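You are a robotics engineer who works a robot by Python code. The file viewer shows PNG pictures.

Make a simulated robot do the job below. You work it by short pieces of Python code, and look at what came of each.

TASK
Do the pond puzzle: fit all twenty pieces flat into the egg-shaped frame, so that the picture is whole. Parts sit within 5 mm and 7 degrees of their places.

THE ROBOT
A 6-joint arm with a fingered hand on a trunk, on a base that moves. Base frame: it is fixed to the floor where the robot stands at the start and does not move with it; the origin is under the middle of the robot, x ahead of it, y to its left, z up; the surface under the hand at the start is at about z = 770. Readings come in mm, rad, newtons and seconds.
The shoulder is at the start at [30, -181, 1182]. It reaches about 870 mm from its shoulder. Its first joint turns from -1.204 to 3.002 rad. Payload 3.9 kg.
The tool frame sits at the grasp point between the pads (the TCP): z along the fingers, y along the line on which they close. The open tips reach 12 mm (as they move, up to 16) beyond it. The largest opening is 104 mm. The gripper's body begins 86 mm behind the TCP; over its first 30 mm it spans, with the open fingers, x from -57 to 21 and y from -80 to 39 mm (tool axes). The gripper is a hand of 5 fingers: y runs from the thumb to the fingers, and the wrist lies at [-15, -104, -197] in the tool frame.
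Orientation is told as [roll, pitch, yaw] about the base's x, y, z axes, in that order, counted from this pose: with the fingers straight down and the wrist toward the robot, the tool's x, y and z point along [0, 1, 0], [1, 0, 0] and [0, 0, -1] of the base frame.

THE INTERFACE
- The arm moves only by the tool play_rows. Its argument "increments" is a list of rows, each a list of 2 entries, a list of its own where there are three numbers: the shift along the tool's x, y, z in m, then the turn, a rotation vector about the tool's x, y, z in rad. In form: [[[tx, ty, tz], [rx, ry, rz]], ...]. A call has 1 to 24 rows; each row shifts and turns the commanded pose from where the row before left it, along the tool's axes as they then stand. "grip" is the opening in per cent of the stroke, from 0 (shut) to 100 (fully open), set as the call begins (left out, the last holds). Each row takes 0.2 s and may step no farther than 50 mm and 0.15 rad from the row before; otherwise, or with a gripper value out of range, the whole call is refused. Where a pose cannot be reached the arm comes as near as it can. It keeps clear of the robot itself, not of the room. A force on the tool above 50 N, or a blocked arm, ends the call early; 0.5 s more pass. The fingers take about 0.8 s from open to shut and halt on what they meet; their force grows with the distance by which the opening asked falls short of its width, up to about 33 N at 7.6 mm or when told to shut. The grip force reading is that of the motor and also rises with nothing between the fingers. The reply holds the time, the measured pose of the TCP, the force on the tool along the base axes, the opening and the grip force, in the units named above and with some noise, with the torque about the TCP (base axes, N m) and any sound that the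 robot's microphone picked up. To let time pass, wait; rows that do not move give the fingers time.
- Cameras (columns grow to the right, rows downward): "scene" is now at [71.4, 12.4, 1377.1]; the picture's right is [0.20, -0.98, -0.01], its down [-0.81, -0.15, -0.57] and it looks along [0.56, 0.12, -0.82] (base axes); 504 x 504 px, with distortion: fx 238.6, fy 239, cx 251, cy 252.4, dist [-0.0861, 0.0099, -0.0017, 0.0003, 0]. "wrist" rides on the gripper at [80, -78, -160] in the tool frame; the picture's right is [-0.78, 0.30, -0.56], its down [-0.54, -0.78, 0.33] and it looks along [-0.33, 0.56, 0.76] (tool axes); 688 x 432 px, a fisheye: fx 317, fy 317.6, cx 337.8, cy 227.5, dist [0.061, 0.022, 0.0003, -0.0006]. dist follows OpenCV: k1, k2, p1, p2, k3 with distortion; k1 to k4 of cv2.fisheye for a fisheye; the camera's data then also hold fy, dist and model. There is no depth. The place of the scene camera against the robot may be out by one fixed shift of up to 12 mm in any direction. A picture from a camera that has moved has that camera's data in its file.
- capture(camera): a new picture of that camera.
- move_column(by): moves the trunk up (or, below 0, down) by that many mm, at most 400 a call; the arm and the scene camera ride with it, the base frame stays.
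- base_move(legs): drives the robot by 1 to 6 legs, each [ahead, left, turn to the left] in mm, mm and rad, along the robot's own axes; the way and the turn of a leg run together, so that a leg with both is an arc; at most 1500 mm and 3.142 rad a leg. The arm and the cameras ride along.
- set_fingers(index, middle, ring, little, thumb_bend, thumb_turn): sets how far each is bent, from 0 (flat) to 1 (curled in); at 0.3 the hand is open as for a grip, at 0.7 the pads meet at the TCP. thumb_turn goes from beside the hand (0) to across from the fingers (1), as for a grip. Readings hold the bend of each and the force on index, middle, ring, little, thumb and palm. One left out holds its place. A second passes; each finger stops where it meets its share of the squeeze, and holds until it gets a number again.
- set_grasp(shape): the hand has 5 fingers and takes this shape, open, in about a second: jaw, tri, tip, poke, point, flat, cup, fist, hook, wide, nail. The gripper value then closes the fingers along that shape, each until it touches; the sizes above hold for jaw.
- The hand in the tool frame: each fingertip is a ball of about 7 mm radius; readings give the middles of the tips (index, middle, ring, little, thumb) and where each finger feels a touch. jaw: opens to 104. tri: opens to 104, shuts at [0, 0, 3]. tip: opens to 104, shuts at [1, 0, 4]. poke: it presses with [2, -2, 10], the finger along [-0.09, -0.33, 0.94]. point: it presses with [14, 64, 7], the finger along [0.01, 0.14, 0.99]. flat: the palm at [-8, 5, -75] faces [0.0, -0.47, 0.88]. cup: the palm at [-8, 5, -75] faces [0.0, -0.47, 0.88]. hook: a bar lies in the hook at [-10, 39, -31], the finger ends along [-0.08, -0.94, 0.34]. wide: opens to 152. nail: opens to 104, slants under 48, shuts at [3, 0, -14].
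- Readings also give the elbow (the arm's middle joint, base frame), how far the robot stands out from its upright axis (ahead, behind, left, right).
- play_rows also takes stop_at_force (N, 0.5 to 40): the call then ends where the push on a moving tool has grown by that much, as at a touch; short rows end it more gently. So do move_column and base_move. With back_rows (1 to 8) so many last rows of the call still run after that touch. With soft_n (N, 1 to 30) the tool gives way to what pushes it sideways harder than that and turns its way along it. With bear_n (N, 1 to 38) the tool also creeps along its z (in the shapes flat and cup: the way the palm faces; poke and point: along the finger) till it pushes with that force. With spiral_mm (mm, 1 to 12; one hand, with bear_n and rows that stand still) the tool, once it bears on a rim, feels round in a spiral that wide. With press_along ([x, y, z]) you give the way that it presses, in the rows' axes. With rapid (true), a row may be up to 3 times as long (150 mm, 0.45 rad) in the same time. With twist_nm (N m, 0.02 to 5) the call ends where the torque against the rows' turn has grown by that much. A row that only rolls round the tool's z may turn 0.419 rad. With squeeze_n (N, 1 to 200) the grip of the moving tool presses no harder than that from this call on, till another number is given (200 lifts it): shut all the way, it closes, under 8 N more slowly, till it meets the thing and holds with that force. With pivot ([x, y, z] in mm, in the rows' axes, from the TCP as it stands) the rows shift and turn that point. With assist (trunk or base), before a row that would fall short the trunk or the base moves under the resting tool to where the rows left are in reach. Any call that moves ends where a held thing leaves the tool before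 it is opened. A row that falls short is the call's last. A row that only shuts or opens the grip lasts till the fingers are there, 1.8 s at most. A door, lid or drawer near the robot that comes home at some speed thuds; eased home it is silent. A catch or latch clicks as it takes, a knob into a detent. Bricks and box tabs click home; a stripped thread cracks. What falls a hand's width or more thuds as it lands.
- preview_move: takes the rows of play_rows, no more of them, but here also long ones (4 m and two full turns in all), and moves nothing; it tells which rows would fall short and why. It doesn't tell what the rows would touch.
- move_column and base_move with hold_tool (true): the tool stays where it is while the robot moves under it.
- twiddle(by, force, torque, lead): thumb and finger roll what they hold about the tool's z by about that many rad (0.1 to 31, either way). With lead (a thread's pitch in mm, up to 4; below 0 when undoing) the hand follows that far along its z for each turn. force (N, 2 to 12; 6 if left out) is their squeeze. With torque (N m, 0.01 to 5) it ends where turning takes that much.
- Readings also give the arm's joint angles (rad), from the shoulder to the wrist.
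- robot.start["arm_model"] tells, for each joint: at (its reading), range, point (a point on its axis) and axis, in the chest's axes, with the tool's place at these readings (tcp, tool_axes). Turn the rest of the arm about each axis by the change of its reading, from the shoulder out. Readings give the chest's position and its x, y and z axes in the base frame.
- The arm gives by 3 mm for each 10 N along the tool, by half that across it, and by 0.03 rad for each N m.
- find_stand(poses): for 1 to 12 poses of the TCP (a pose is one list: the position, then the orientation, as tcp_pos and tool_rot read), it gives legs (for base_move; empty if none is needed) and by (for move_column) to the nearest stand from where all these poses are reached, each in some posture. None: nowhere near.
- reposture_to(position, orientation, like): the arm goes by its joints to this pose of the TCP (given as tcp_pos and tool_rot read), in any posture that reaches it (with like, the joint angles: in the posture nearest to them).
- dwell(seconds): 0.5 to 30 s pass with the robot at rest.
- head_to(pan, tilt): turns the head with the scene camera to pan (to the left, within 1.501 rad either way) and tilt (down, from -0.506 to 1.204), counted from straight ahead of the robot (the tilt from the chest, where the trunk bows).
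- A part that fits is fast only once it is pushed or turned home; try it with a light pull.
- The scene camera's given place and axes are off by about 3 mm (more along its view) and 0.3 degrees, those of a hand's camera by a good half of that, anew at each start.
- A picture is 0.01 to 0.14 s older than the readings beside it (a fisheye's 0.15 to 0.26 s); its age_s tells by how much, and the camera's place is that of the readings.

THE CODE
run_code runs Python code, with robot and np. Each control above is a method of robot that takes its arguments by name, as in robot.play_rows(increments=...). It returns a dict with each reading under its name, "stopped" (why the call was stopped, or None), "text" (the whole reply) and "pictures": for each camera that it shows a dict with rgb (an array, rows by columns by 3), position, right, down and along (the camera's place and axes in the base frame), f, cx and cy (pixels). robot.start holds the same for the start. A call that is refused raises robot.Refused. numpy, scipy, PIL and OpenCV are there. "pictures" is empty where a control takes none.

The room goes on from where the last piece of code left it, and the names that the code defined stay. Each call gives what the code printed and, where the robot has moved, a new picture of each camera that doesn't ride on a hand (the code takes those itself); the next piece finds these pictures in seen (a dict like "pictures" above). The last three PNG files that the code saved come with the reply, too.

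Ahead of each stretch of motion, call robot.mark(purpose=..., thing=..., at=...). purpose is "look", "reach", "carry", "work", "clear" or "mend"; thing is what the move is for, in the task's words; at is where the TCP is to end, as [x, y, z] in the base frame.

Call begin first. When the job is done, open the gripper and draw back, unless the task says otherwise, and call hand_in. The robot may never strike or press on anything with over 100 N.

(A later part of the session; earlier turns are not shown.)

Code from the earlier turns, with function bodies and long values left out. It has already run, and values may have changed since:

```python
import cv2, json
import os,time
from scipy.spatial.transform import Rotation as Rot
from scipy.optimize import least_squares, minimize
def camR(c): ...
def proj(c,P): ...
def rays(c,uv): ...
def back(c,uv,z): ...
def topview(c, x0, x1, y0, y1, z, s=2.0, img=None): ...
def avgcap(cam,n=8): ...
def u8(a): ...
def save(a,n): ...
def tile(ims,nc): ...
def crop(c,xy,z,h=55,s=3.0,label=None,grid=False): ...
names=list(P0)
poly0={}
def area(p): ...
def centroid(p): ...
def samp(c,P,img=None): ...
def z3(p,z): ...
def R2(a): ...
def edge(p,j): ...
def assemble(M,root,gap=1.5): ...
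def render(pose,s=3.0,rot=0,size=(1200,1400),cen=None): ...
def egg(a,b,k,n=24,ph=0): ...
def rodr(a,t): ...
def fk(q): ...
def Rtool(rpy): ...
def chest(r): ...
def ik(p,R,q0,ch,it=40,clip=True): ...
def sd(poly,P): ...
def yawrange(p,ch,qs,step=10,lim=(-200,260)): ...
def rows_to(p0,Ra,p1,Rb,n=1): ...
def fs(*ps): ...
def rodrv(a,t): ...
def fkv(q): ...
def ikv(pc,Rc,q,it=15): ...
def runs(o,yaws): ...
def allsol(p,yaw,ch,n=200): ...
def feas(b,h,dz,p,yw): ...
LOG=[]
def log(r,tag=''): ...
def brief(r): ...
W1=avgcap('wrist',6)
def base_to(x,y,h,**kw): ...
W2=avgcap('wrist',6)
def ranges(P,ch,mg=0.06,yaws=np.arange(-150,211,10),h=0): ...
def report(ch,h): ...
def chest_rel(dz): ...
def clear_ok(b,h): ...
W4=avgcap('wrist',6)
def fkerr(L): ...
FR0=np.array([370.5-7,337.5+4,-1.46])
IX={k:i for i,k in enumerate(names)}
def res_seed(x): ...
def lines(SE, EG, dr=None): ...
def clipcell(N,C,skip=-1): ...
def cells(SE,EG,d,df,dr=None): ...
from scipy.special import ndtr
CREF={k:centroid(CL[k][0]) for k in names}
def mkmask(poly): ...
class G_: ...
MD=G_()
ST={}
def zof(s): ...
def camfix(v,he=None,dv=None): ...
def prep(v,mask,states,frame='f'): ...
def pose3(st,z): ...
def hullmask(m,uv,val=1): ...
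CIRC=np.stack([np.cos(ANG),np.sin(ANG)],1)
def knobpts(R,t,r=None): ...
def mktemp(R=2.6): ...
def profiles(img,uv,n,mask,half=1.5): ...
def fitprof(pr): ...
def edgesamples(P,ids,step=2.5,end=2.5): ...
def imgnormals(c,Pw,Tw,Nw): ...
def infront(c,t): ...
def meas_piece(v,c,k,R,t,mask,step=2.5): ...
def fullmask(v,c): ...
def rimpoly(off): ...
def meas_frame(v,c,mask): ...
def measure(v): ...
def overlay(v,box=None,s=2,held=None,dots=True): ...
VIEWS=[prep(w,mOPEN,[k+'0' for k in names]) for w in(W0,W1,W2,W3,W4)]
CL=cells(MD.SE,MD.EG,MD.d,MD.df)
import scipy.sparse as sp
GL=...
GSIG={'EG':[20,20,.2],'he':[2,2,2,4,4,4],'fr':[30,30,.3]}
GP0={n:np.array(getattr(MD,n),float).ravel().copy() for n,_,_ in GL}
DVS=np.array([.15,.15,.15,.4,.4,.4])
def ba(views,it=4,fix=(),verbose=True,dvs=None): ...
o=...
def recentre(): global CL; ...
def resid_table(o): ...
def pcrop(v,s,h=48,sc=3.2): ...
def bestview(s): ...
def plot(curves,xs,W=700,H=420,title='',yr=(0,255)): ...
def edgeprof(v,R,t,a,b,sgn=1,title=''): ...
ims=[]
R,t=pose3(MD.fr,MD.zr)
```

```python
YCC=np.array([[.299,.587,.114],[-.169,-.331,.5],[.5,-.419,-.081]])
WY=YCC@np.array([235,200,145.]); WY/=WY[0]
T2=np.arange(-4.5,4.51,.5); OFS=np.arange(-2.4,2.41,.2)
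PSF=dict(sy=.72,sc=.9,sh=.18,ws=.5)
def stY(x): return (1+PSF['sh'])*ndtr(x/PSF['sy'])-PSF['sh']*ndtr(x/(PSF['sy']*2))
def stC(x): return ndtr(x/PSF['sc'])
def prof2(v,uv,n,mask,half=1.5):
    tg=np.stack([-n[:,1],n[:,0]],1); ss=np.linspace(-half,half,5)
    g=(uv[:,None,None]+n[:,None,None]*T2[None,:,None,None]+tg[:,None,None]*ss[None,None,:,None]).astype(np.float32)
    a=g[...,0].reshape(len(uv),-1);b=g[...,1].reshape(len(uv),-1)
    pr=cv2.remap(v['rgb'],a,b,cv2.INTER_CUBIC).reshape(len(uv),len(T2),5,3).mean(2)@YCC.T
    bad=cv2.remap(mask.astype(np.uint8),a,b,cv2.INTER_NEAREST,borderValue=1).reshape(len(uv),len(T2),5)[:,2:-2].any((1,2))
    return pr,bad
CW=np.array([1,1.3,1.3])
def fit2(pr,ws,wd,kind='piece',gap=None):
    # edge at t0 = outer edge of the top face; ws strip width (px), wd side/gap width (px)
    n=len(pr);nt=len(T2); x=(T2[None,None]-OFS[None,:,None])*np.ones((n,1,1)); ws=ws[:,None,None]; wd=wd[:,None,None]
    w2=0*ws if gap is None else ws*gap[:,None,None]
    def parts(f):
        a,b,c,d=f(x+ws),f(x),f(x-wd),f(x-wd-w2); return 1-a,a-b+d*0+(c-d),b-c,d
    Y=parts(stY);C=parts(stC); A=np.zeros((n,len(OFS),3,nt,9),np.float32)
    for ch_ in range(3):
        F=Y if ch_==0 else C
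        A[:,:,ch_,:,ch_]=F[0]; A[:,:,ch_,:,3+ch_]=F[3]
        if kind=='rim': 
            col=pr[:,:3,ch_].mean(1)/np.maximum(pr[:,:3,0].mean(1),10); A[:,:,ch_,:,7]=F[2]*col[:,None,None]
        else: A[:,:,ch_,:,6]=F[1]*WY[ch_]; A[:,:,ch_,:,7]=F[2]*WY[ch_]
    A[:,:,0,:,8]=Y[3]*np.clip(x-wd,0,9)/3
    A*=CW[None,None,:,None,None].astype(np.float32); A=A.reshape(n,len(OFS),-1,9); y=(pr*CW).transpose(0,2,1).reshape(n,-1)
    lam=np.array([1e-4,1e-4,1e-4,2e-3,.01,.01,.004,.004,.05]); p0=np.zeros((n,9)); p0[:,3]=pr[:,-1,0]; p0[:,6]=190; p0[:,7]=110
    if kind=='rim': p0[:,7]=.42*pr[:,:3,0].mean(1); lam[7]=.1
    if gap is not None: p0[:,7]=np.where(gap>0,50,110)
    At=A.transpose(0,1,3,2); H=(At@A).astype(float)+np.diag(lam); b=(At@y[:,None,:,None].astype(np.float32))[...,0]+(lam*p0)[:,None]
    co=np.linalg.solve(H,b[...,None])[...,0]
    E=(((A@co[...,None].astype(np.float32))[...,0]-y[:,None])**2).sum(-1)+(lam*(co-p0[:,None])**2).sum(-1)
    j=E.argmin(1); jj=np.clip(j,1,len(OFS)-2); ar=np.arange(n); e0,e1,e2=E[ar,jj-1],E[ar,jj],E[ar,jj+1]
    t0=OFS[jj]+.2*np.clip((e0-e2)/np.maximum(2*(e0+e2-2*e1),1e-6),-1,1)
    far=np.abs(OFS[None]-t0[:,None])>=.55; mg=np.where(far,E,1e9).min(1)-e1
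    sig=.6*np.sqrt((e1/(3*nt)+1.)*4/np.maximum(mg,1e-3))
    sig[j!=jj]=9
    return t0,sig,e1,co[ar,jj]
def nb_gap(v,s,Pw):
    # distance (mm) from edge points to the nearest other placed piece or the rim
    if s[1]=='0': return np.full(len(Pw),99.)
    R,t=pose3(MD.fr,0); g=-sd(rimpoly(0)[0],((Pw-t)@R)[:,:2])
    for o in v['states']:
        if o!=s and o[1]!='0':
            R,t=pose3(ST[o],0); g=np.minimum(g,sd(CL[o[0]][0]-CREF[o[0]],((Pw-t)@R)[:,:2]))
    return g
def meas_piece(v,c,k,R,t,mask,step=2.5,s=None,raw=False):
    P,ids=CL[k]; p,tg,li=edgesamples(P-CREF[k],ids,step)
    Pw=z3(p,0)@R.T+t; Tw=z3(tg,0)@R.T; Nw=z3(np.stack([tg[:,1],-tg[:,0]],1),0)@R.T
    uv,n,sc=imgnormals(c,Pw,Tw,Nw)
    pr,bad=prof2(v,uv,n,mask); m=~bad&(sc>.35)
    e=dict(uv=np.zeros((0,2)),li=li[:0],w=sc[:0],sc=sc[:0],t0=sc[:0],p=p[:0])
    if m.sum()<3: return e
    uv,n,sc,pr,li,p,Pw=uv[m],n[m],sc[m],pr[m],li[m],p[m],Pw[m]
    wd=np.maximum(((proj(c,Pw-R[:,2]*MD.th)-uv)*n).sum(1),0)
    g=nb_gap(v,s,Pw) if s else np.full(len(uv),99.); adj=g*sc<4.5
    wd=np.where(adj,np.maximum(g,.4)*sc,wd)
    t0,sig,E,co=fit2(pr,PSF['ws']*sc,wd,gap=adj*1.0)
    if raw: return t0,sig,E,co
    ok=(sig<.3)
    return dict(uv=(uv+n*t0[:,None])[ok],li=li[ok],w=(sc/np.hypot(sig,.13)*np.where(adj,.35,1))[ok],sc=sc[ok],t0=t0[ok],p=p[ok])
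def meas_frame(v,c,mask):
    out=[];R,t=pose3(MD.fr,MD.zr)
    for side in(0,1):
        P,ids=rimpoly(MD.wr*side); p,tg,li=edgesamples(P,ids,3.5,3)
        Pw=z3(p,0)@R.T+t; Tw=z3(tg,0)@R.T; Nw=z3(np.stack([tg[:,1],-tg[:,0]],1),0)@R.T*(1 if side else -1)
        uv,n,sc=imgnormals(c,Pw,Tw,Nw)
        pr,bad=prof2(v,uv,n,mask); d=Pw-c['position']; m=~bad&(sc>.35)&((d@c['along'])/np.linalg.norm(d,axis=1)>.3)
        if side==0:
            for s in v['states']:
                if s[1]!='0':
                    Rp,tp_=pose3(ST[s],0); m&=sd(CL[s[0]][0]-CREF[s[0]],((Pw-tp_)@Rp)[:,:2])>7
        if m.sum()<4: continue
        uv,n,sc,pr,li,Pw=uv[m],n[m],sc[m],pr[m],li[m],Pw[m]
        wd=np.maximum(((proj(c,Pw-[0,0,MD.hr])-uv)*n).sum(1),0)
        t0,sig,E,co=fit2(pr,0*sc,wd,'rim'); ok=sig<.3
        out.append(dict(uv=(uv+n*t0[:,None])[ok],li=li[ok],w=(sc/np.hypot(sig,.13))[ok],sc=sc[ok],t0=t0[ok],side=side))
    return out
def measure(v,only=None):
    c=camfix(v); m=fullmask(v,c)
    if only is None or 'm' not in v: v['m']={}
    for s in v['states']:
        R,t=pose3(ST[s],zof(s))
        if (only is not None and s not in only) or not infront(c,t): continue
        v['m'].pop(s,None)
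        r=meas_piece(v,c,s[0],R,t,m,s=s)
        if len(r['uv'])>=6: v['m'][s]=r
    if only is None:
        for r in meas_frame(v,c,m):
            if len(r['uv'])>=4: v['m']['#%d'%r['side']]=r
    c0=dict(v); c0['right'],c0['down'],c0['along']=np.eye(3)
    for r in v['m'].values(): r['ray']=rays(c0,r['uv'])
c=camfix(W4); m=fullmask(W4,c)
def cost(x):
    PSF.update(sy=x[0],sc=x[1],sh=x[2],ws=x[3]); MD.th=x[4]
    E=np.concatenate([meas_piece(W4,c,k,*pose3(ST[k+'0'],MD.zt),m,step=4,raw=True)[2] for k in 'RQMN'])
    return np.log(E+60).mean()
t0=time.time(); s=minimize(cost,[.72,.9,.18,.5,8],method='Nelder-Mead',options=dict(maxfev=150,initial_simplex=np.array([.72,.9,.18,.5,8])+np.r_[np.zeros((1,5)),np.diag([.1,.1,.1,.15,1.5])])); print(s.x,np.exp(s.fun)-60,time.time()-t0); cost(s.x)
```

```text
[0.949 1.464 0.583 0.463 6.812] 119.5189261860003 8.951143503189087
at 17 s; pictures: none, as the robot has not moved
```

```python
MD.th=7.; MD.dw=np.zeros(24)
def rimpoly(off):
    _,_,en,ec=lines(MD.SE,MD.EG,MD.dr); return clipcell(en,ec+off+(MD.dw if off>0 else 0))
GL=[('SE',40,20.),('EG',3,None),('d',1,5),('df',1,5),('zr',1,10),('wr',1,5),('zt',1,10),('zb',1,10),('zp',1,10),('he',6,None),('dr',24,0.02),('dw',24,1.0),('fr',3,None)]
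GP0['dw']=np.zeros(24)
DFP=[0.0,0.25]
def ba(views,it=4,fix=(),verbose=True,dvs=None):
    dvs=DVS if dvs is None else dvs
    views=[v for v in views if v['m']]
    sts=sorted({s for v in views for s in v['m'] if s[0]!='#'}); si={s:i for i,s in enumerate(sts)}
    ray=[];vi=[];sx=[];pi=[];li=[];w=[];zi=[];sc=[]
    for a,v in enumerate(views):
        for s,r in v['m'].items():
            n=len(r['uv']); ray.append(r['ray']); vi+=[a]*n; w.append(r['w']); sc.append(r['sc'])
            if s[0]=='#': sx+=[len(sts)]*n; pi+=[20+r['side']]*n; li.append(r['li']+20); zi+=[3]*n
            else: sx+=[si[s]]*n; pi+=[IX[s[0]]]*n; li.append(r['li']); zi+=[(1 if s[0] in'ABC' else 0) if s[1]=='0' else 2]*n
    ray=np.concatenate(ray);w=np.concatenate(w);li=np.concatenate(li);sc=np.concatenate(sc);vi,sx,pi,zi=map(np.array,(vi,sx,pi,zi))
    RV=np.array([camR(v) for v in views]);PV=np.array([v['position'] for v in views])
    cref=np.array([CREF[k] for k in names]+[[0,0]]*2)[pi]
    g=np.concatenate([np.array(getattr(MD,n),float).ravel() for n,_,_ in GL]); g0=np.concatenate([GP0[n] for n,_,_ in GL])
    gs=np.concatenate([np.full(m,1e-5) if n in fix else (np.array(GSIG[n],float) if s is None else np.full(m,s)) for n,m,s in GL])
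    sl={};o=0
    for n,m,_ in GL: sl[n]=slice(o,o+m); o+=m
    for n in fix: g0[sl[n]]=g[sl[n]]
    S=np.array([ST[s] for s in sts]).reshape(-1,3);S00=S.copy();D=np.array([v['dv'] for v in views])
    def geo(g,S,D):
        e=D+g[sl['he']]; Rn=Rot.from_rotvec(e[:,3:]*1e-3).as_matrix()@RV; pos=PV+np.einsum('nji,nj->ni',RV,e[:,:3])
        d=np.einsum('nj,nji->ni',ray,Rn[vi]); z=np.array([g[sl[n]][0] for n in('zt','zb','zp','zr')])[zi]
        SS=np.vstack([S,g[sl['fr']]]); p=pos[vi]
        q=p[:,:2]+d[:,:2]*((z-p[:,2])/d[:,2])[:,None]-SS[sx,:2]; cs,sn=np.cos(SS[:,2])[sx],np.sin(SS[:,2])[sx]
        return np.stack([q[:,0]*cs+q[:,1]*sn,-q[:,0]*sn+q[:,1]*cs],1)+cref
    def f(g,S,D,l=None):
        N,C,en,ec=lines(g[sl['SE']].reshape(-1,2),g[sl['EG']],g[sl['dr']])
        C=C-np.r_[np.full(20,g[sl['d']][0]),np.full(24,g[sl['df']][0])]
        N=np.concatenate([N,N[:2]]);C=np.concatenate([C,[np.r_[np.zeros(20),ec],np.r_[np.zeros(20),ec+g[sl['wr']][0]+g[sl['dw']]]]])
        if l is None: l=geo(g,S,D)
        return (l*N[pi,li]).sum(1)-C[pi,li]
    shape=np.zeros(len(g),bool)
    for n in('SE','EG','d','df','wr','dr','dw'): shape[sl[n]]=True
    n=len(w);ar=np.arange(n)
    for _ in range(it):
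        l0=geo(g,S,D); r=f(g,S,D,l0); ww=w/np.sqrt(1+(r*w/2)**2); rr=[];cc=[];vv=[]
        for j in range(len(g)):
            if gs[j]>1e-4:
                x=g.copy();x[j]+=1e-5;dd=(f(x,S,D,l0 if shape[j] else None)-r)/1e-5; m=dd!=0; rr.append(ar[m]);cc.append(np.full(m.sum(),j));vv.append(dd[m])
        m=sx<len(sts)
        for j in range(3): x=S.copy();x[:,j]+=1e-5; dd=(f(g,x,D)-r)/1e-5; rr.append(ar[m]);cc.append(len(g)+sx[m]*3+j);vv.append(dd[m])
        for j in range(6): x=D.copy();x[:,j]+=1e-4; dd=(f(g,S,x)-r)/1e-4; rr.append(ar);cc.append(len(g)+S.size+vi*6+j);vv.append(dd)
        J=sp.csr_matrix((np.concatenate(vv),(np.concatenate(rr),np.concatenate(cc))),shape=(n,len(g)+S.size+D.size))
        J=sp.diags(ww*.5)@J; pr=1/np.r_[gs,np.tile([5,5,.15],len(sts)),np.tile(dvs,len(views))]**2
        H=(J.T@J).toarray()+np.diag(pr); b=J.T@(r*ww*.5)+pr*np.r_[g-g0,(S-S00).ravel(),D.ravel()]
        a=np.zeros(len(b)); a[sl['df']]=1; a[sl['d']]=-1; H+=np.outer(a,a)/DFP[1]**2; b+=a*(a[:len(g)]@g-DFP[0])/DFP[1]**2
        dx=-np.linalg.solve(H,b); g=g+dx[:len(g)]; S=S+dx[len(g):len(g)+S.size].reshape(-1,3); D=D+dx[len(g)+S.size:].reshape(-1,6)
    r=f(g,S,D); cov=np.sqrt(np.diag(np.linalg.inv(H)))
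    for nme,m_,_ in GL:
        x=g[sl[nme]]; setattr(MD,nme,x.reshape(-1,2) if nme=='SE' else (float(x[0]) if m_==1 else x))
    for s in sts: ST[s]=S[si[s]]
    for v,d in zip(views,D): v['dv']=d
    MD.sig={s:cov[len(g)+3*si[s]:len(g)+3*si[s]+3] for s in sts}
    globals()['CL']=cells(MD.SE,MD.EG,MD.d,MD.df,MD.dr)
    if verbose:
        print('n',n,'med px',np.median(np.abs(r*sc)).round(3),'med mm',np.median(np.abs(r)).round(3),'out',(np.abs(r*sc)>.6).mean().round(3))
        print('  '+'; '.join('%s %s+-%s'%(nme,g[sl[nme]].round(3),cov[sl[nme]].round(2)) for nme,m_,_ in GL if m_<10 and nme not in fix))
    return dict(r=r,vi=vi,pi=pi,li=li,sc=sc,w=w)
ST['C0']+=[3,1,-0.15]; ST['A0']+=[-2,0,0]
t0=time.time()
DFP=[0,3.]
for i in range(5):
    for v in VIEWS: measure(v)
    o=ba(VIEWS,3,verbose=i>2); recentre()
print(time.time()-t0,MD.dw.round(1)); print([v['dv'].round(2) for v in VIEWS])
resid_table(o)
save(tile([pcrop(bestview(k+'0'),k+'0') for k in names],5),'cw.png')
save(overlay(W2,(0,50,280,350),4.5),'w2.png')
```

```text
n 4075 med px 0.096 med mm 0.137 out 0.027
  EG [165.635 118.962   0.198]+-[0.12 0.09 0.  ]; d [0.345]+-[0.09]; df [-0.678]+-[0.34]; zr [783.283]+-[1.87]; wr [21.58]+-[0.21]; zt [783.308]+-[1.87]; zb [776.67]+-[1.89]; zp [781.]+-[10.]; he [-0.107 -0.006  0.6    2.659 -5.213 -1.63 ]+-[1.1  0.68 1.42 0.54 0.55 0.69]; fr [363.762 329.763  -1.461]+-[0.46 0.38 0.  ]
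n 4078 med px 0.096 med mm 0.137 out 0.028
  EG [165.634 118.961   0.198]+-[0.12 0.09 0.  ]; d [0.347]+-[0.09]; df [-0.683]+-[0.34]; zr [783.285]+-[1.87]; wr [21.579]+-[0.21]; zt [783.311]+-[1.87]; zb [776.685]+-[1.89]; zp [781.]+-[10.]; he [-0.105 -0.008  0.602  2.666 -5.204 -1.634]+-[1.1  0.68 1.42 0.54 0.55 0.69]; fr [363.762 329.763  -1.461]+-[0.46 0.38 0.  ]
9.990362644195557 [ 0.  -1.3 -2.  -2.  -1.3 -0.8  0.2  1.3  2.1  2.3  1.5  0.7  0.7  1.2  1.7  1.6  0.9  0.  -0.9 -1.5 -1.9 -1.8 -1.   0.1]
[array([ 0.13,  0.01, -0.08,  0.91, -0.43, -1.32]), array([-0.3 , -0.22,  0.23,  0.39,  0.66, -1.17]), array([ 0.21,  0.12, -0.22,  0.5 , -0.35, -0.75]), array([ 0.07,  0.17, -0.14,  0.69, -0.43,  1.65]), array([-0.11, -0.08,  0.21, -2.46,  0.49,  1.57])]
A: O(15) -0.22  H(32) 0.29  L(0) 0.00  I(24) 0.12  e15(3) -2.49  e16(35) 0.12  e17(18) 0.26   area 3452 3010
B: C(51) -0.12  G(8) -0.41  J(24) 0.03  F(0) 0.00  R(47) 0.04  N(36) -0.46  K(30) 0.81   area 2686 2464
C: D(3) -1.86  G(0) 0.00  B(12) -0.09  K(14) -0.25  Q(0) 0.00  T(8) 0.09   area 2625 2557
D: L(8) -0.16  H(7) 0.30  G(7) -0.24  C(3) 0.11  T(16) -0.04  P(0) 0.00  M(21) -0.01   area 2984 2799
E: I(4) 0.53  L(12) 0.22  M(1) -1.13  S(22) 0.04  e11(12) 0.06  e12(9) 0.16  e13(0) 0.00   area 3958 3726
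F: R(52) 0.01  B(0) 0.00  J(36) -0.07  O(26) -0.05  e19(18) -0.36  e20(29) -0.07   area 2535 2330
G: B(6) -0.07  C(24) 0.55  D(48) -0.02  H(31) 0.30  J(51) -0.01   area 2287 2241
H: A(38) -0.02  O(34) -0.10  J(11) 0.02  G(17) 0.31  D(14) -0.27  L(22) 0.00   area 3053 2999
I: A(35) 0.27  L(7) -0.31  E(42) 0.08  e13(12) 0.19  e14(35) 0.01  e15(14) -0.35   area 3503 3436
J: B(53) -0.01  G(35) -0.03  H(9) -0.08  O(3) -4.19  F(51) -0.01   area 2494 2404
K: Q(20) 0.11  C(14) 0.25  B(36) 0.04  N(41) 0.14  e1(6) 0.47  e2(32) 0.21  e3(11) -0.00   area 2915 2785
L: A(5) -0.22  H(17) 0.06  D(8) 0.04  M(21) 0.06  E(16) -0.29  I(15) 0.14   area 3397 3283
M: E(2) -0.41  L(71) 0.04  D(99) -0.01  P(75) 0.03  S(69) -0.02   area 2906 2893
N: K(50) -0.01  B(24) -0.09  R(49) -0.02  e22(9) -0.07  e23(25) -0.01  e0(18) -0.04  e1(15) -0.19   area 2687 2593
O: F(17) 0.13  J(14) -0.08  H(23) 0.07  A(16) -0.01  e17(5) -0.04  e18(16) -0.01  e19(2) 0.04   area 3036 2851
P: S(0) 0.00  M(3) 0.32  D(0) 0.00  T(21) -0.02  e6(4) 0.12  e7(15) -0.01  e8(0) 0.00   area 3483 3443
Q: T(39) 0.03  C(37) -0.00  K(19) -0.03  e3(10) 0.05  e4(45) 0.04  e5(6) -0.21   area 2587 2553
R: N(34) -0.02  B(30) 0.02  F(27) 0.02  e20(6) -0.03  e21(26) 0.02  e22(12) 0.13   area 2534 2406
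S: E(29) 0.02  M(20) -0.12  P(0) 0.00  e8(0) 0.00  e9(0) 0.00  e10(13) -0.02  e11(2) -0.26   area 3715 3565
T: P(11) 0.01  D(15) -0.01  C(2) 0.43  Q(0) 0.00  e5(0) 0.00  e6(0) 0.00   area 3791 3677
at 17 s; pictures: cw.png, w2.png
```

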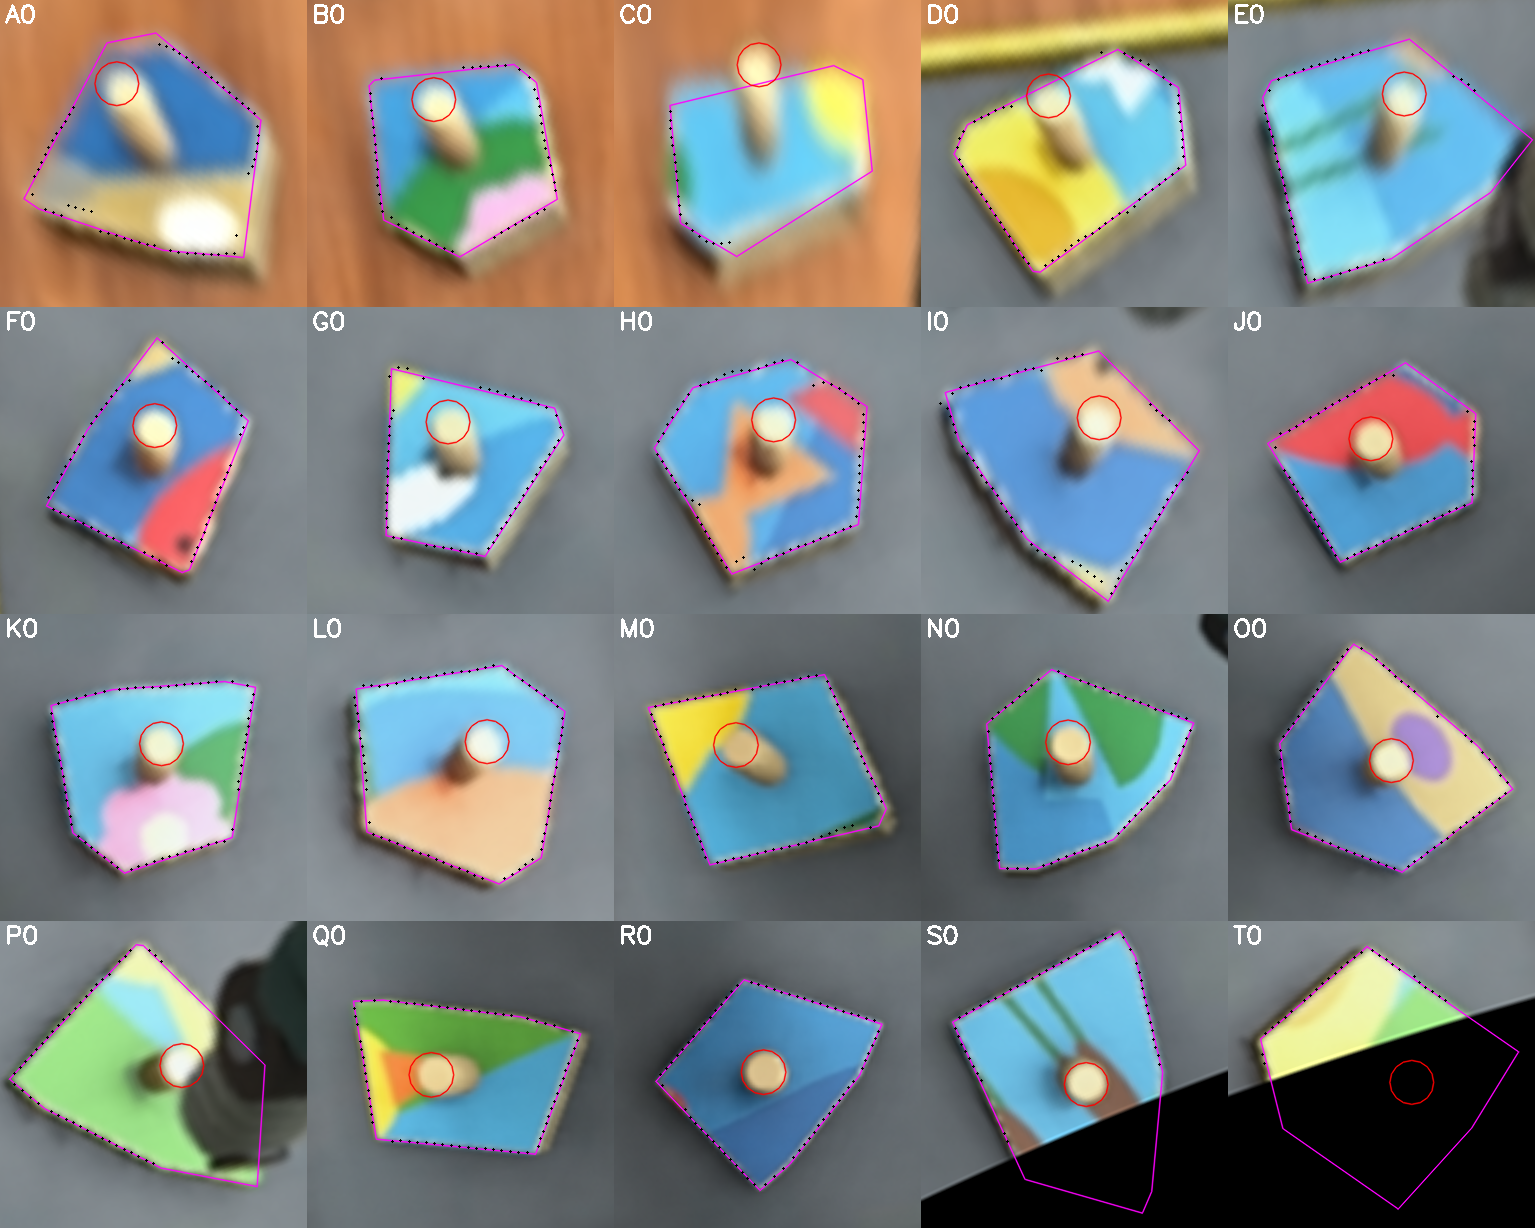

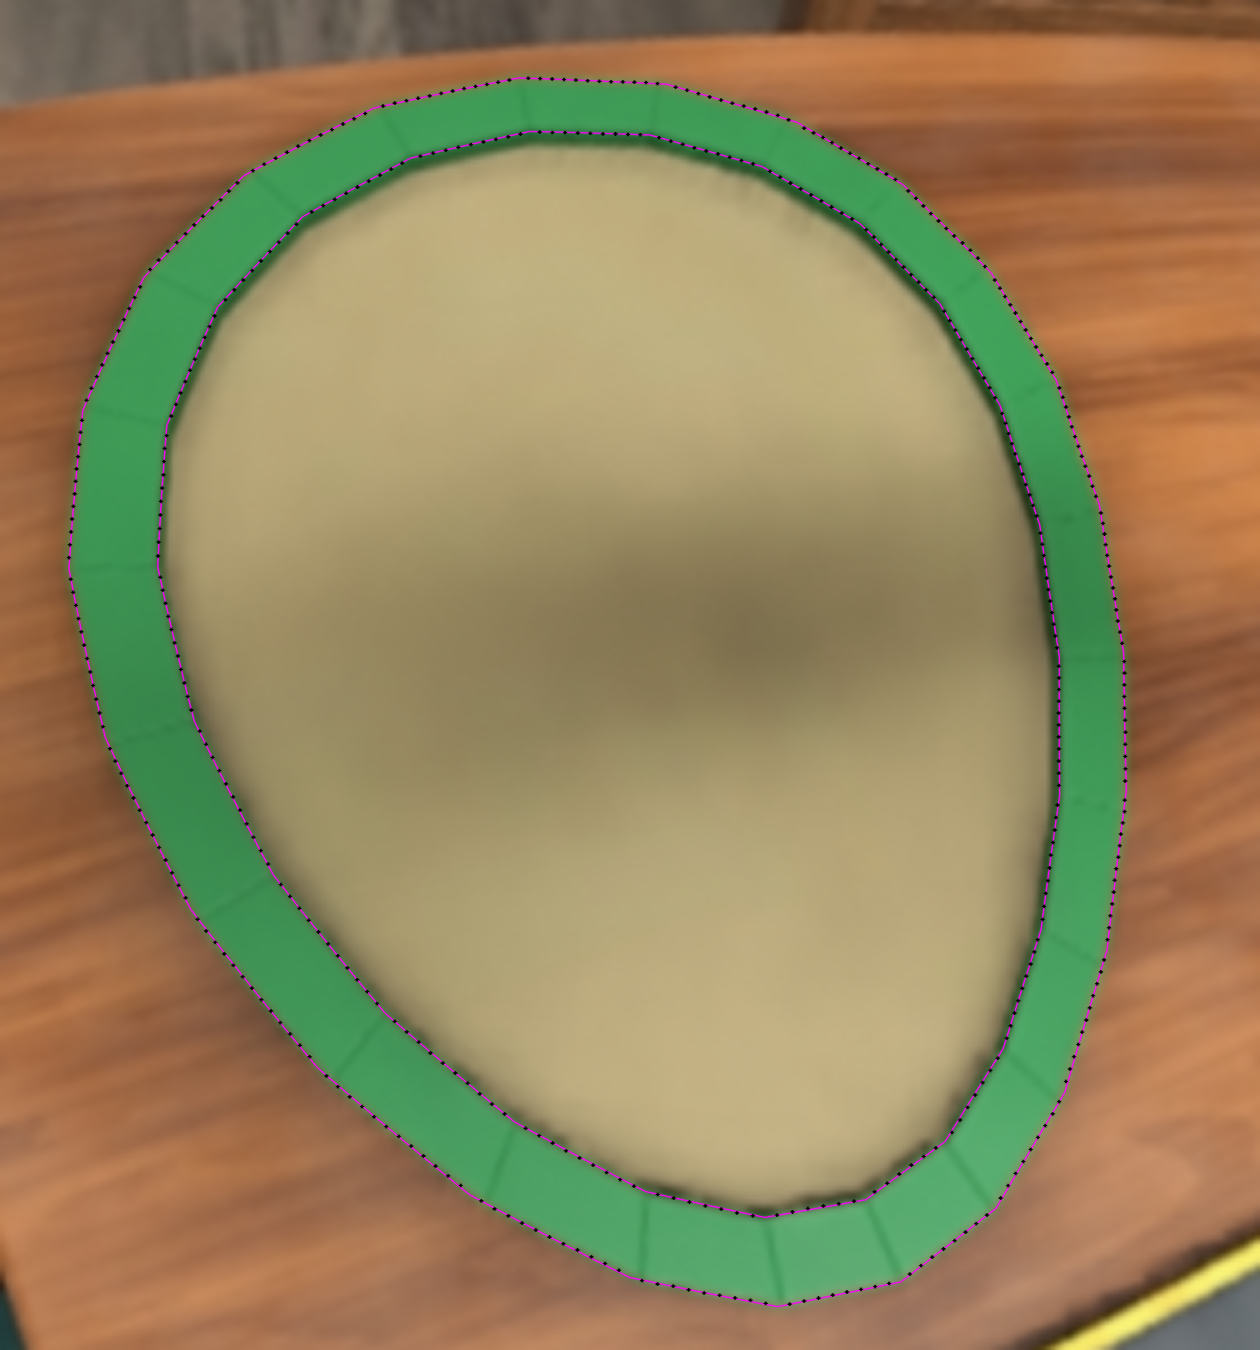

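```python
for v,L in zip(VIEWS,[LOG[0],LOG[1],LOG[2],LOG[3],LOG[5]]):
    R=Rtool(L['tool_rot']); print(R.T@(v['position']-L['tcp_pos']),(camR(v)@R).round(4).ravel())
r=robot.preview_move(increments=[[[0,0,0],[0,0,0]]]); print(r['text'])
ft=np.array(LOG[-1]['fingertips'])
print(ft@Rtool([0,0,np.radians(60)]).T+[398,-65,900]); print(ft@Rtool(LOG[-1]['tool_rot']).T+LOG[-1]['tcp_pos'])
DVS=np.array([.7,.7,.7,2,2,2]); MD.kh=18.; MD.kr=6.
for i in range(2):
    for v in VIEWS: measure(v)
    o=ba(VIEWS,3,verbose=i>0); recentre()
for v in VIEWS: 
    c=camfix(v);c0=camfix(v,dv=np.zeros(6)); print(v['dv'].round(2), (c['position']-c0['position']).round(2), (camR(v).T@v['dv'][3:]).round(2))
print(ST['N0'],MD.sig['N0'])
```

```text
[  79.637  -77.761 -160.46 ] [-0.774  0.298 -0.558 -0.537 -0.776  0.33  -0.335  0.555  0.761]
[  79.136  -79.493 -161.259] [-0.776  0.295 -0.557 -0.534 -0.777  0.332 -0.335  0.555  0.761]
[  80.275  -77.047 -159.081] [-0.776  0.296 -0.557 -0.534 -0.778  0.33  -0.336  0.554  0.762]
[  79.897  -78.65  -160.339] [-0.777  0.296 -0.556 -0.534 -0.778  0.333 -0.334  0.555  0.762]
[  77.673  -80.107 -161.887] [-0.777  0.297 -0.555 -0.534 -0.778  0.331 -0.334  0.553  0.763]
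every row is in reach
fingertips at the last pose, as now bent (base frame): [[420.0, -11.0, 897.0], [435.0, -18.0, 896.0], [416.0, -84.0, 956.0], [425.0, -91.0, 962.0], [368.0, -117.0, 898.0]]
[[ 420.332  -10.921  897.7  ]
 [ 435.941  -18.085  896.1  ]
 [ 415.354  -84.142  956.1  ]
 [ 423.904  -91.733  961.5  ]
 [ 368.446 -116.988  898.1  ]]
[[ 419.071  -11.698  901.872]
 [ 434.659  -18.915  900.306]
 [ 413.443  -85.371  959.643]
 [ 421.928  -93.042  965.031]
 [ 366.741 -117.546  901.103]]
n 4053 med px 0.091 med mm 0.128 out 0.029
  EG [164.896 118.394   0.198]+-[0.34 0.24 0.  ]; d [0.364]+-[0.09]; df [-0.458]+-[0.34]; zr [785.661]+-[2.01]; wr [21.484]+-[0.21]; zt [785.272]+-[2.01]; zb [779.076]+-[2.04]; zp [781.]+-[10.]; he [ 0.047  0.654  0.618  1.071 -4.222 -2.144]+-[1.23 0.95 1.52 1.45 1.24 1.76]; fr [363.313 328.311  -1.461]+-[1.09 1.05 0.  ]
[-0.38 -0.15  0.34  1.24  0.79 -2.36] [ 0.19  0.26 -0.43] [-1.53 -0.59  2.24]
[-0.03 -0.2   0.27  0.87  0.83 -1.36] [ 0.24  0.17 -0.16] [-0.67 -1.11  1.26]
[ 0.76  0.45 -0.62  1.11 -0.42 -0.93] [ 0.11 -0.76  0.75] [ 0.32 -0.11  1.47]
[-0.34  0.34 -0.36  1.66 -1.75  2.6 ] [-0.54 -0.25 -0.02] [ 3.19  1.46 -0.49]
[-0.01 -0.36  0.44 -4.6  -0.51  1.51] [ 0.22  0.48 -0.21] [-2.93  1.6  -3.54]
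[398.666 -65.915  -2.556] [0.802 0.763 0.004]
at 17 s; pictures: scene
```

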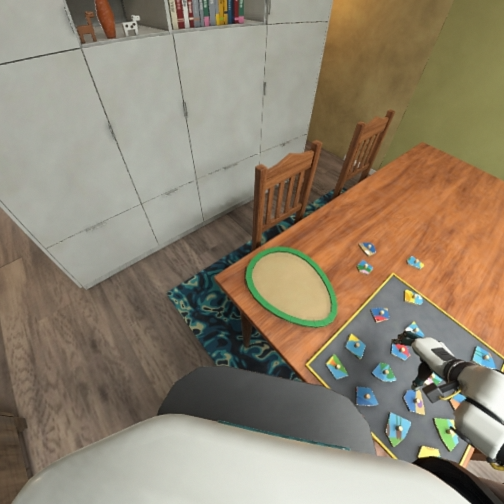

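```python
CMD=G_(); CMD.p=np.array([398,-65,900.]); CMD.R=Rtool([0,0,np.radians(60)])
def mkrows(poses,p=None,R=None):
    p=CMD.p.copy() if p is None else p; R=CMD.R.copy() if R is None else R; rows=[]
    for q,Q in poses:
        rows.append([[float(x) for x in R.T@(q-p)/1000],[float(x) for x in Rot.from_matrix(R.T@Q).as_rotvec()]]); p,R=q,Q
    return rows
def line(p0,Ra,p1,Rb,step=35,astep=.12,n=None,ease=True):
    rv=Rot.from_matrix(Rb@Ra.T).as_rotvec(); p1=np.array(p1,float)
    n=n or max(1,int(np.ceil(max(np.linalg.norm(p1-p0)/step,np.linalg.norm(rv)/astep))))
    s=np.arange(1,n+1)/n
    if ease and n>2: s=0.7*s+0.3*(1-np.cos(np.pi*s))/2
    return [(p0+(p1-p0)*a,Rot.from_rotvec(rv*a).as_matrix()@Ra) for a in s]
def play(poses,tag='',**kw):
    r=log(robot.play_rows(increments=mkrows(poses),**kw),tag)
    if r['stopped']:
        print('STOPPED:',r['stopped']); CMD.p=np.array(r['tcp_pos'],float); CMD.R=Rtool(r['tool_rot'])
    else: CMD.p,CMD.R=np.array(poses[-1][0],float),poses[-1][1]
    LOG[-1]['cmd']=(CMD.p.copy(),CMD.R.copy())
    return r
r=play(line(CMD.p,CMD.R,[398.7,-65.9,828],CMD.R,step=25),grip=30); print(r['text'])
W5=avgcap('wrist',6)
save(cv2.resize(W5['rgb'],None,fx=2,fy=2,interpolation=cv2.INTER_CUBIC),'w0.png')
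print(list(r['pictures']))
```

```text
time: 18.7
tcp_pos: [398.8, -65.8, 827.0]
tool_rot: [-0.003, 0.0, 1.045]
contact_force: [0.0, -1.3, 0.3]
moment: [0.01, -0.02, -0.01]
opening: 29.4
grip_force: 0.0
shape: tri
bend: [0.58, 0.58, 0.95, 0.96, 0.59, 1.0]
finger forces: [0.0, 0.0, 0.0, 0.1, 0.0, 0.1]
fingertips: [[9.2, 22.0, 4.5], [-9.6, 23.0, 3.5], [-24.9, -6.3, -55.6], [-37.6, -8.2, -61.8], [0.1, -22.8, 2.4]]
joint angles: [-0.6, 0.7, 0.0, 1.977, 0.606, -0.66, 0.0]
elbow: [173.2, -373.3, 1117.6]
joints allow a turn about the tool's z of: [2.443, -1.92]
trunk travel left (down, up): [-448.0, 9.0]
robot x, y, heading: [-34.6, -15.7, 0.783]
stands out: [333.0, 308.0, 297.0, 447.0]
chest position: [-81.5, -36.5, 1346.2]
chest axes: [[0.7082, 0.7059, 0.0135], [-0.7056, 0.7083, -0.0195], [-0.0233, 0.0042, 0.9997]]
head pan, tilt: [0.197, 0.913]
stops so far: 1
[]
at 19 s; pictures: scene, w0.png
```

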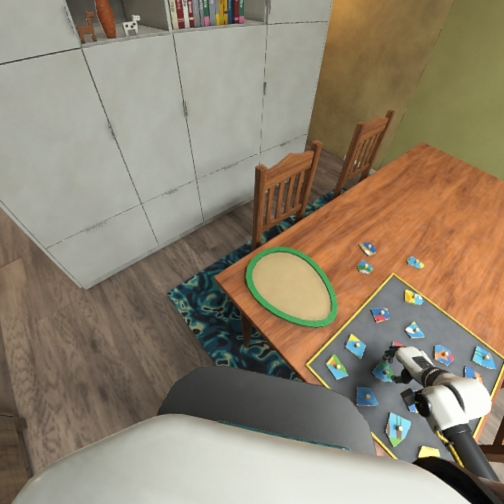

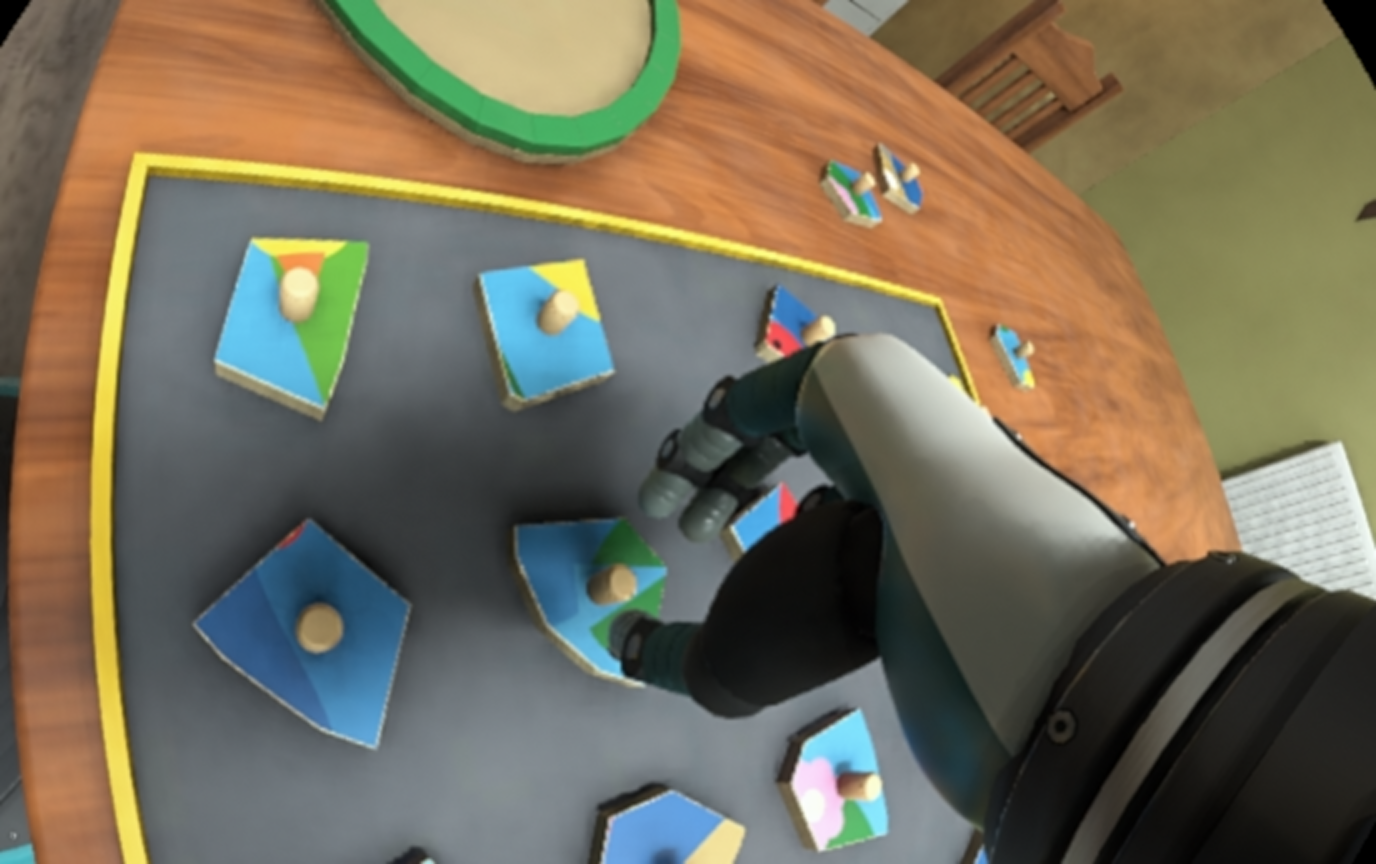

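```python
CP=np.array([80,-78,-160.]); CT=np.array([[-.7762,.2963,-.5565],[-.5345,-.7775,.3314],[-.3346,.5545,.762]]); U,_,V=np.linalg.svd(CT); CT=U@V
def toolpose(v,fixed=True):
    # pose of the tool in the map (registered) or as the readings give it
    c=camfix(v,he=np.zeros(6),dv=(v['dv'] if fixed else np.zeros(6))); R=camR(c).T@CT
    return c['position']-R@CP,R
MASK30=np.array([(636,495),(660,440),(700,410),(720,375),(760,358),(830,328),(890,326),(960,378),(1170,548),(1376,578),(1376,864),(975,864),(975,817),(928,807),(878,732),(868,670),(810,690),(750,720),(715,720),(685,698),(625,680),(605,650),(610,615),(635,605),(665,620),(698,618),(725,565),(775,520),(805,490),(822,480),(805,458),(745,505),(715,540),(690,543),(675,520),(650,520)])/2
m30=mkmask(MASK30)
PL=[]; LEFT=list(names); CUR={k:k+'0' for k in names}
def addview(v,mask,held=None,n=2):
    prep(v,mask,[s for s in CUR.values() if s]); v['held']=held; v['log']=len(LOG)-1; VIEWS.append(v)
    return v
ALLG=tuple(n for n,_,_ in GL)
def reg(v,n=3,free=()):
    # register one picture to the map; only states in free may move
    for i in range(n):
        measure(v); regfit(v,free)
def regfit(v,free=(),dvs=None):
    N,C,en,ec=lines(MD.SE,MD.EG,MD.dr); off=np.r_[np.full(20,MD.d),np.full(24,MD.df)]; dvs=DVS if dvs is None else dvs
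    free=[s for s in free if s in v['m']]; S0_=np.array([ST[s] for s in free]).ravel(); R_=camR(v)
    def res(x):
        e=MD.he+x[:6]; Rn=cv2.Rodrigues(e[3:]*1e-3)[0]@R_; pos=v['position']+R_.T@e[:3]; out=[]
        for s,r in v['m'].items():
            if s[0]=='#': st_,z,cr=MD.fr,MD.zr,0; nn=en[r['li']]; cc=(ec+(MD.wr+MD.dw)*r['side'])[r['li']]
            else:
                st_=x[6+3*free.index(s):][:3] if s in free else ST[s]; z=zof(s); cr=CREF[s[0]]; i=IX[s[0]]; nn=N[i,r['li']]; cc=(C[i]-off)[r['li']]
            d=r['ray']@Rn; q=(pos[:2]+d[:,:2]*((z-pos[2])/d[:,2])[:,None]-st_[:2])@R2(st_[2])+cr
            out.append(((q*nn).sum(1)-cc)*r['w'])
        a=np.concatenate(out); a=np.sign(a)*np.sqrt(np.log1p((a/2)**2))
        return np.r_[a,x[:6]/dvs,(x[6:]-S0_)/np.tile([5,5,.15],len(free))]
    s=least_squares(res,np.r_[v['dv'],S0_],x_scale='jac'); v['dv']=s.x[:6]
    for i,k in enumerate(free): ST[k]=s.x[6+3*i:9+3*i]
    v['cov']=np.linalg.inv(s.jac.T@s.jac)
addview(W5,m30); W5['dv']=W4['dv'].copy(); reg(W5)
for i in range(2):
    for v in VIEWS: measure(v)
    o=ba(VIEWS,3,verbose=i>0); recentre()
for v in VIEWS: print(v['dv'].round(2))
tp_,Rt=toolpose(W5); print(tp_,toolpose(W5,False)[0],Rot.from_matrix(Rt@CMD.R.T).as_rotvec(),'knob in tool',Rt.T@(np.r_[ST['N0'][:2],MD.zt]-tp_))
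o=overlay(W5,(80,100,450,432),4)
c=camfix(W5)
for f in np.array(LOG[-1]['fingertips'])[[0,1,4]]:
    P=Rt@f+tp_; uv=proj(c,P); rr=7*317/np.linalg.norm(P-c['position'])
    cv2.circle(o,tuple(((uv-[80,100]+.5)*4).astype(int).tolist()),int(rr*4),(255,255,0),1)
save(o,'w0.png')
```

```text
n 4642 med px 0.092 med mm 0.123 out 0.03
  EG [164.682 118.201   0.198]+-[0.3  0.21 0.  ]; d [0.355]+-[0.08]; df [-0.345]+-[0.3]; zr [786.237]+-[1.97]; wr [21.439]+-[0.21]; zt [785.703]+-[1.97]; zb [779.845]+-[1.99]; zp [781.]+-[10.]; he [-0.792  0.302  0.285  0.182 -3.191 -0.951]+-[1.21 0.91 1.51 1.37 1.15 1.67]; fr [362.249 328.815  -1.459]+-[1.06 0.98 0.  ]
[-0.44 -0.09  0.46  0.57  0.94 -2.43]
[-0.03 -0.17  0.32  0.16  0.36 -1.19]
[ 0.91  0.4  -0.53  0.57 -0.68 -0.7 ]
[-0.35  0.43 -0.12  1.06 -2.12  2.83]
[ 0.63 -0.78  1.07 -5.45 -0.93  1.68]
[-0.81  0.24 -1.18  3.13  1.63 -0.42]
[398.028 -65.709 828.475] [399.636 -64.666 828.408] [-0.001 -0.001 -0.002] knob in tool [ 0.223  1.022 42.772]
at 19 s; pictures: w0.png
```

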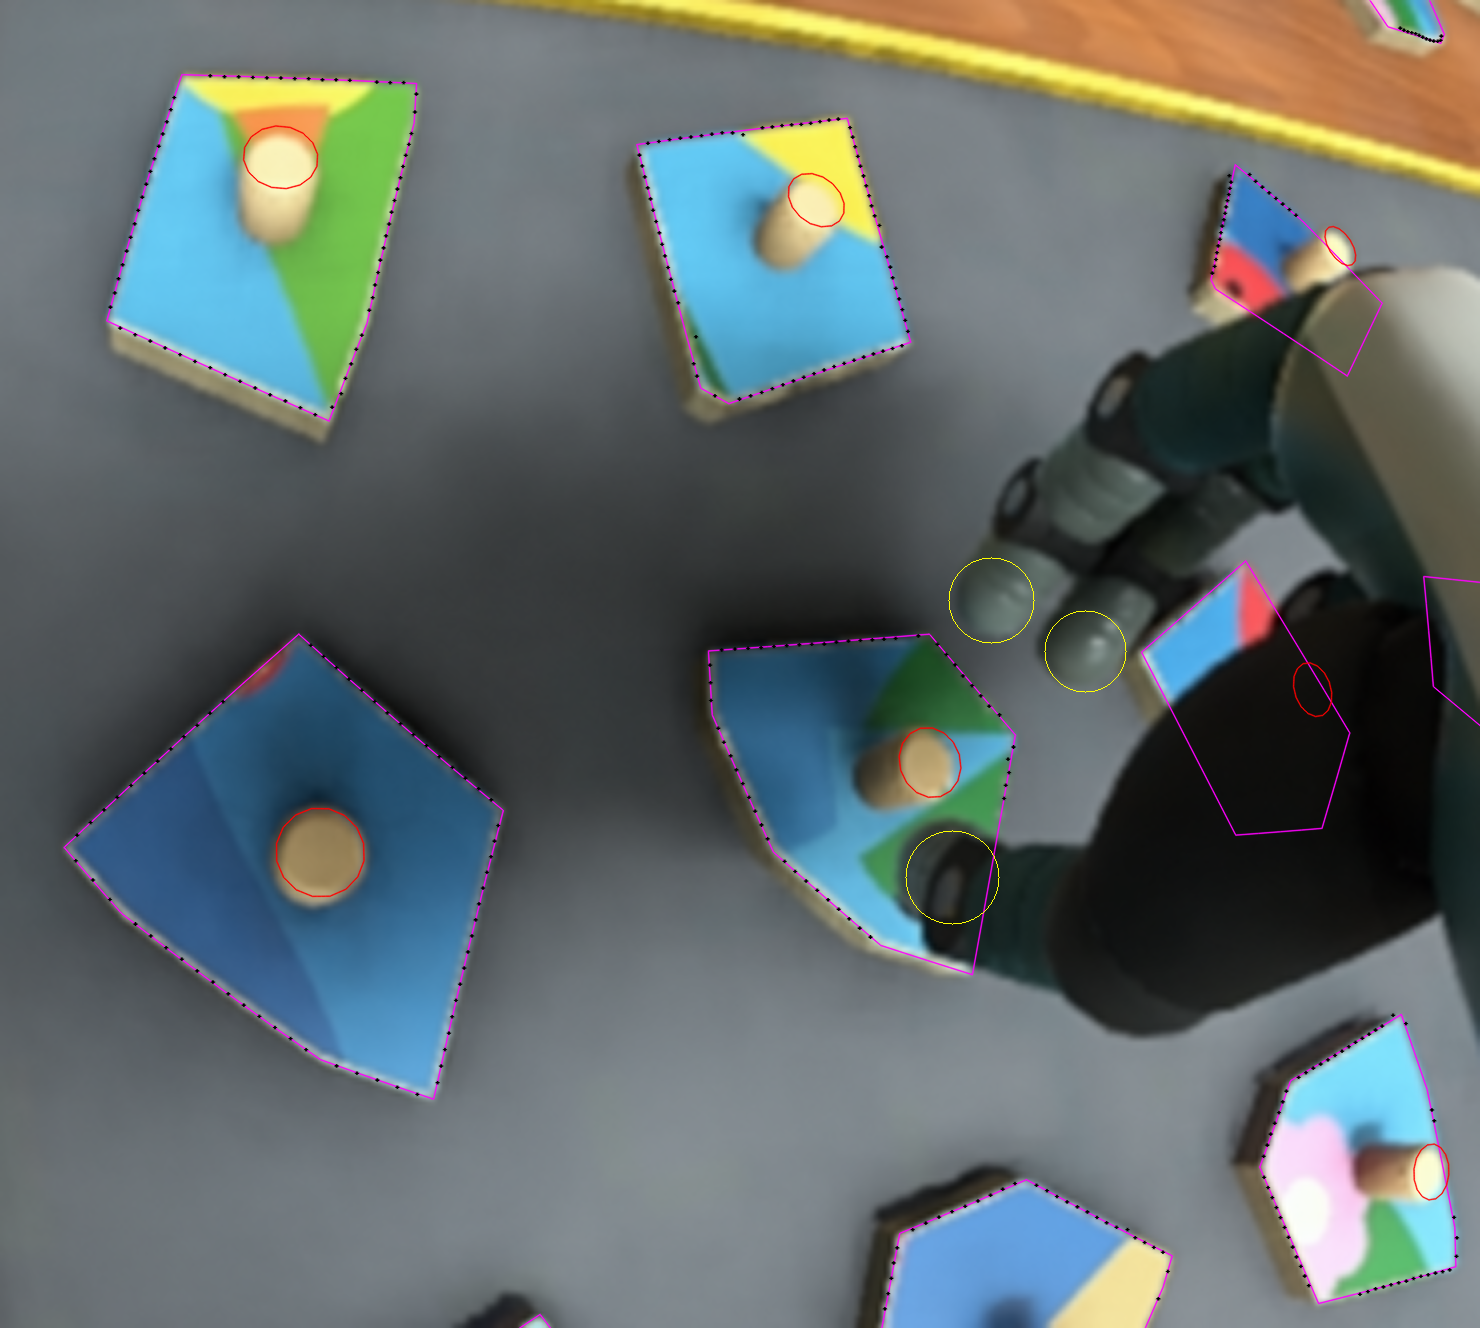

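```python
MD.kh=17.; MD.kr=6.2
r=play(line(CMD.p,CMD.R,CMD.p+CMD.R@[0.2,-0.3,29.3],CMD.R,n=4),stop_at_force=5); brief(r)
r=play([(CMD.p,CMD.R)],grip=0,squeeze_n=10); print(r['text'])
W6=avgcap('wrist',5)
save(cv2.resize(W6['rgb'][170:400,200:480],None,fx=5,fy=5,interpolation=cv2.INTER_CUBIC),'w0.png')
```

```text
{'stopped': None, 'time': 20.4, 'tcp_pos': [397.4, -65.9, 798.5], 'tool_rot': [-0.001, -0.001, 1.049], 'contact_force': [-0.5, -0.6, -0.7], 'opening': 29.4, 'joint angles': [-0.548, 0.613, 0.0, 1.89, 0.635, -0.66, -0.126], 'robot x, y, heading': [-34.6, -15.7, 0.783]}
time: 22.6
tcp_pos: [397.6, -65.6, 798.0]
tool_rot: [-0.001, -0.001, 1.049]
contact_force: [-0.9, 0.1, 0.7]
mean force: [-0.29, -0.07, 0.15]
moment: [0.0, 0.02, 0.03]
opening: 6.0
grip_force: 6.9
shape: tri
bend: [0.69, 0.69, 0.99, 1.0, 0.67, 1.0]
finger forces: [4.1, 3.5, 0.0, 0.1, 5.8, 0.0]
fingertips: [[8.6, 7.5, 3.4], [-8.7, 9.0, 2.4], [-25.5, -6.7, -61.9], [-35.8, -6.8, -66.5], [0.0, -10.9, 2.8]]
touch: [[4.9, 3.7, 4.4], [-5.5, 4.8, 2.1], -, -, [0.1, -4.7, 2.5]]
joint angles: [-0.546, 0.609, 0.0, 1.888, 0.634, -0.66, -0.129]
elbow: [154.7, -357.4, 1095.1]
joints allow a turn about the tool's z of: [2.618, -2.094]
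trunk travel left (down, up): [-448.0, 9.0]
robot x, y, heading: [-34.6, -15.7, 0.783]
stands out: [323.0, 308.0, 297.0, 421.0]
chest position: [-82.3, -35.5, 1347.2]
chest axes: [[0.7082, 0.7059, 0.0135], [-0.7057, 0.7083, -0.0195], [-0.0234, 0.0043, 0.9997]]
head pan, tilt: [0.197, 0.913]
stops so far: 1
at 23 s; pictures: scene, w0.png
```

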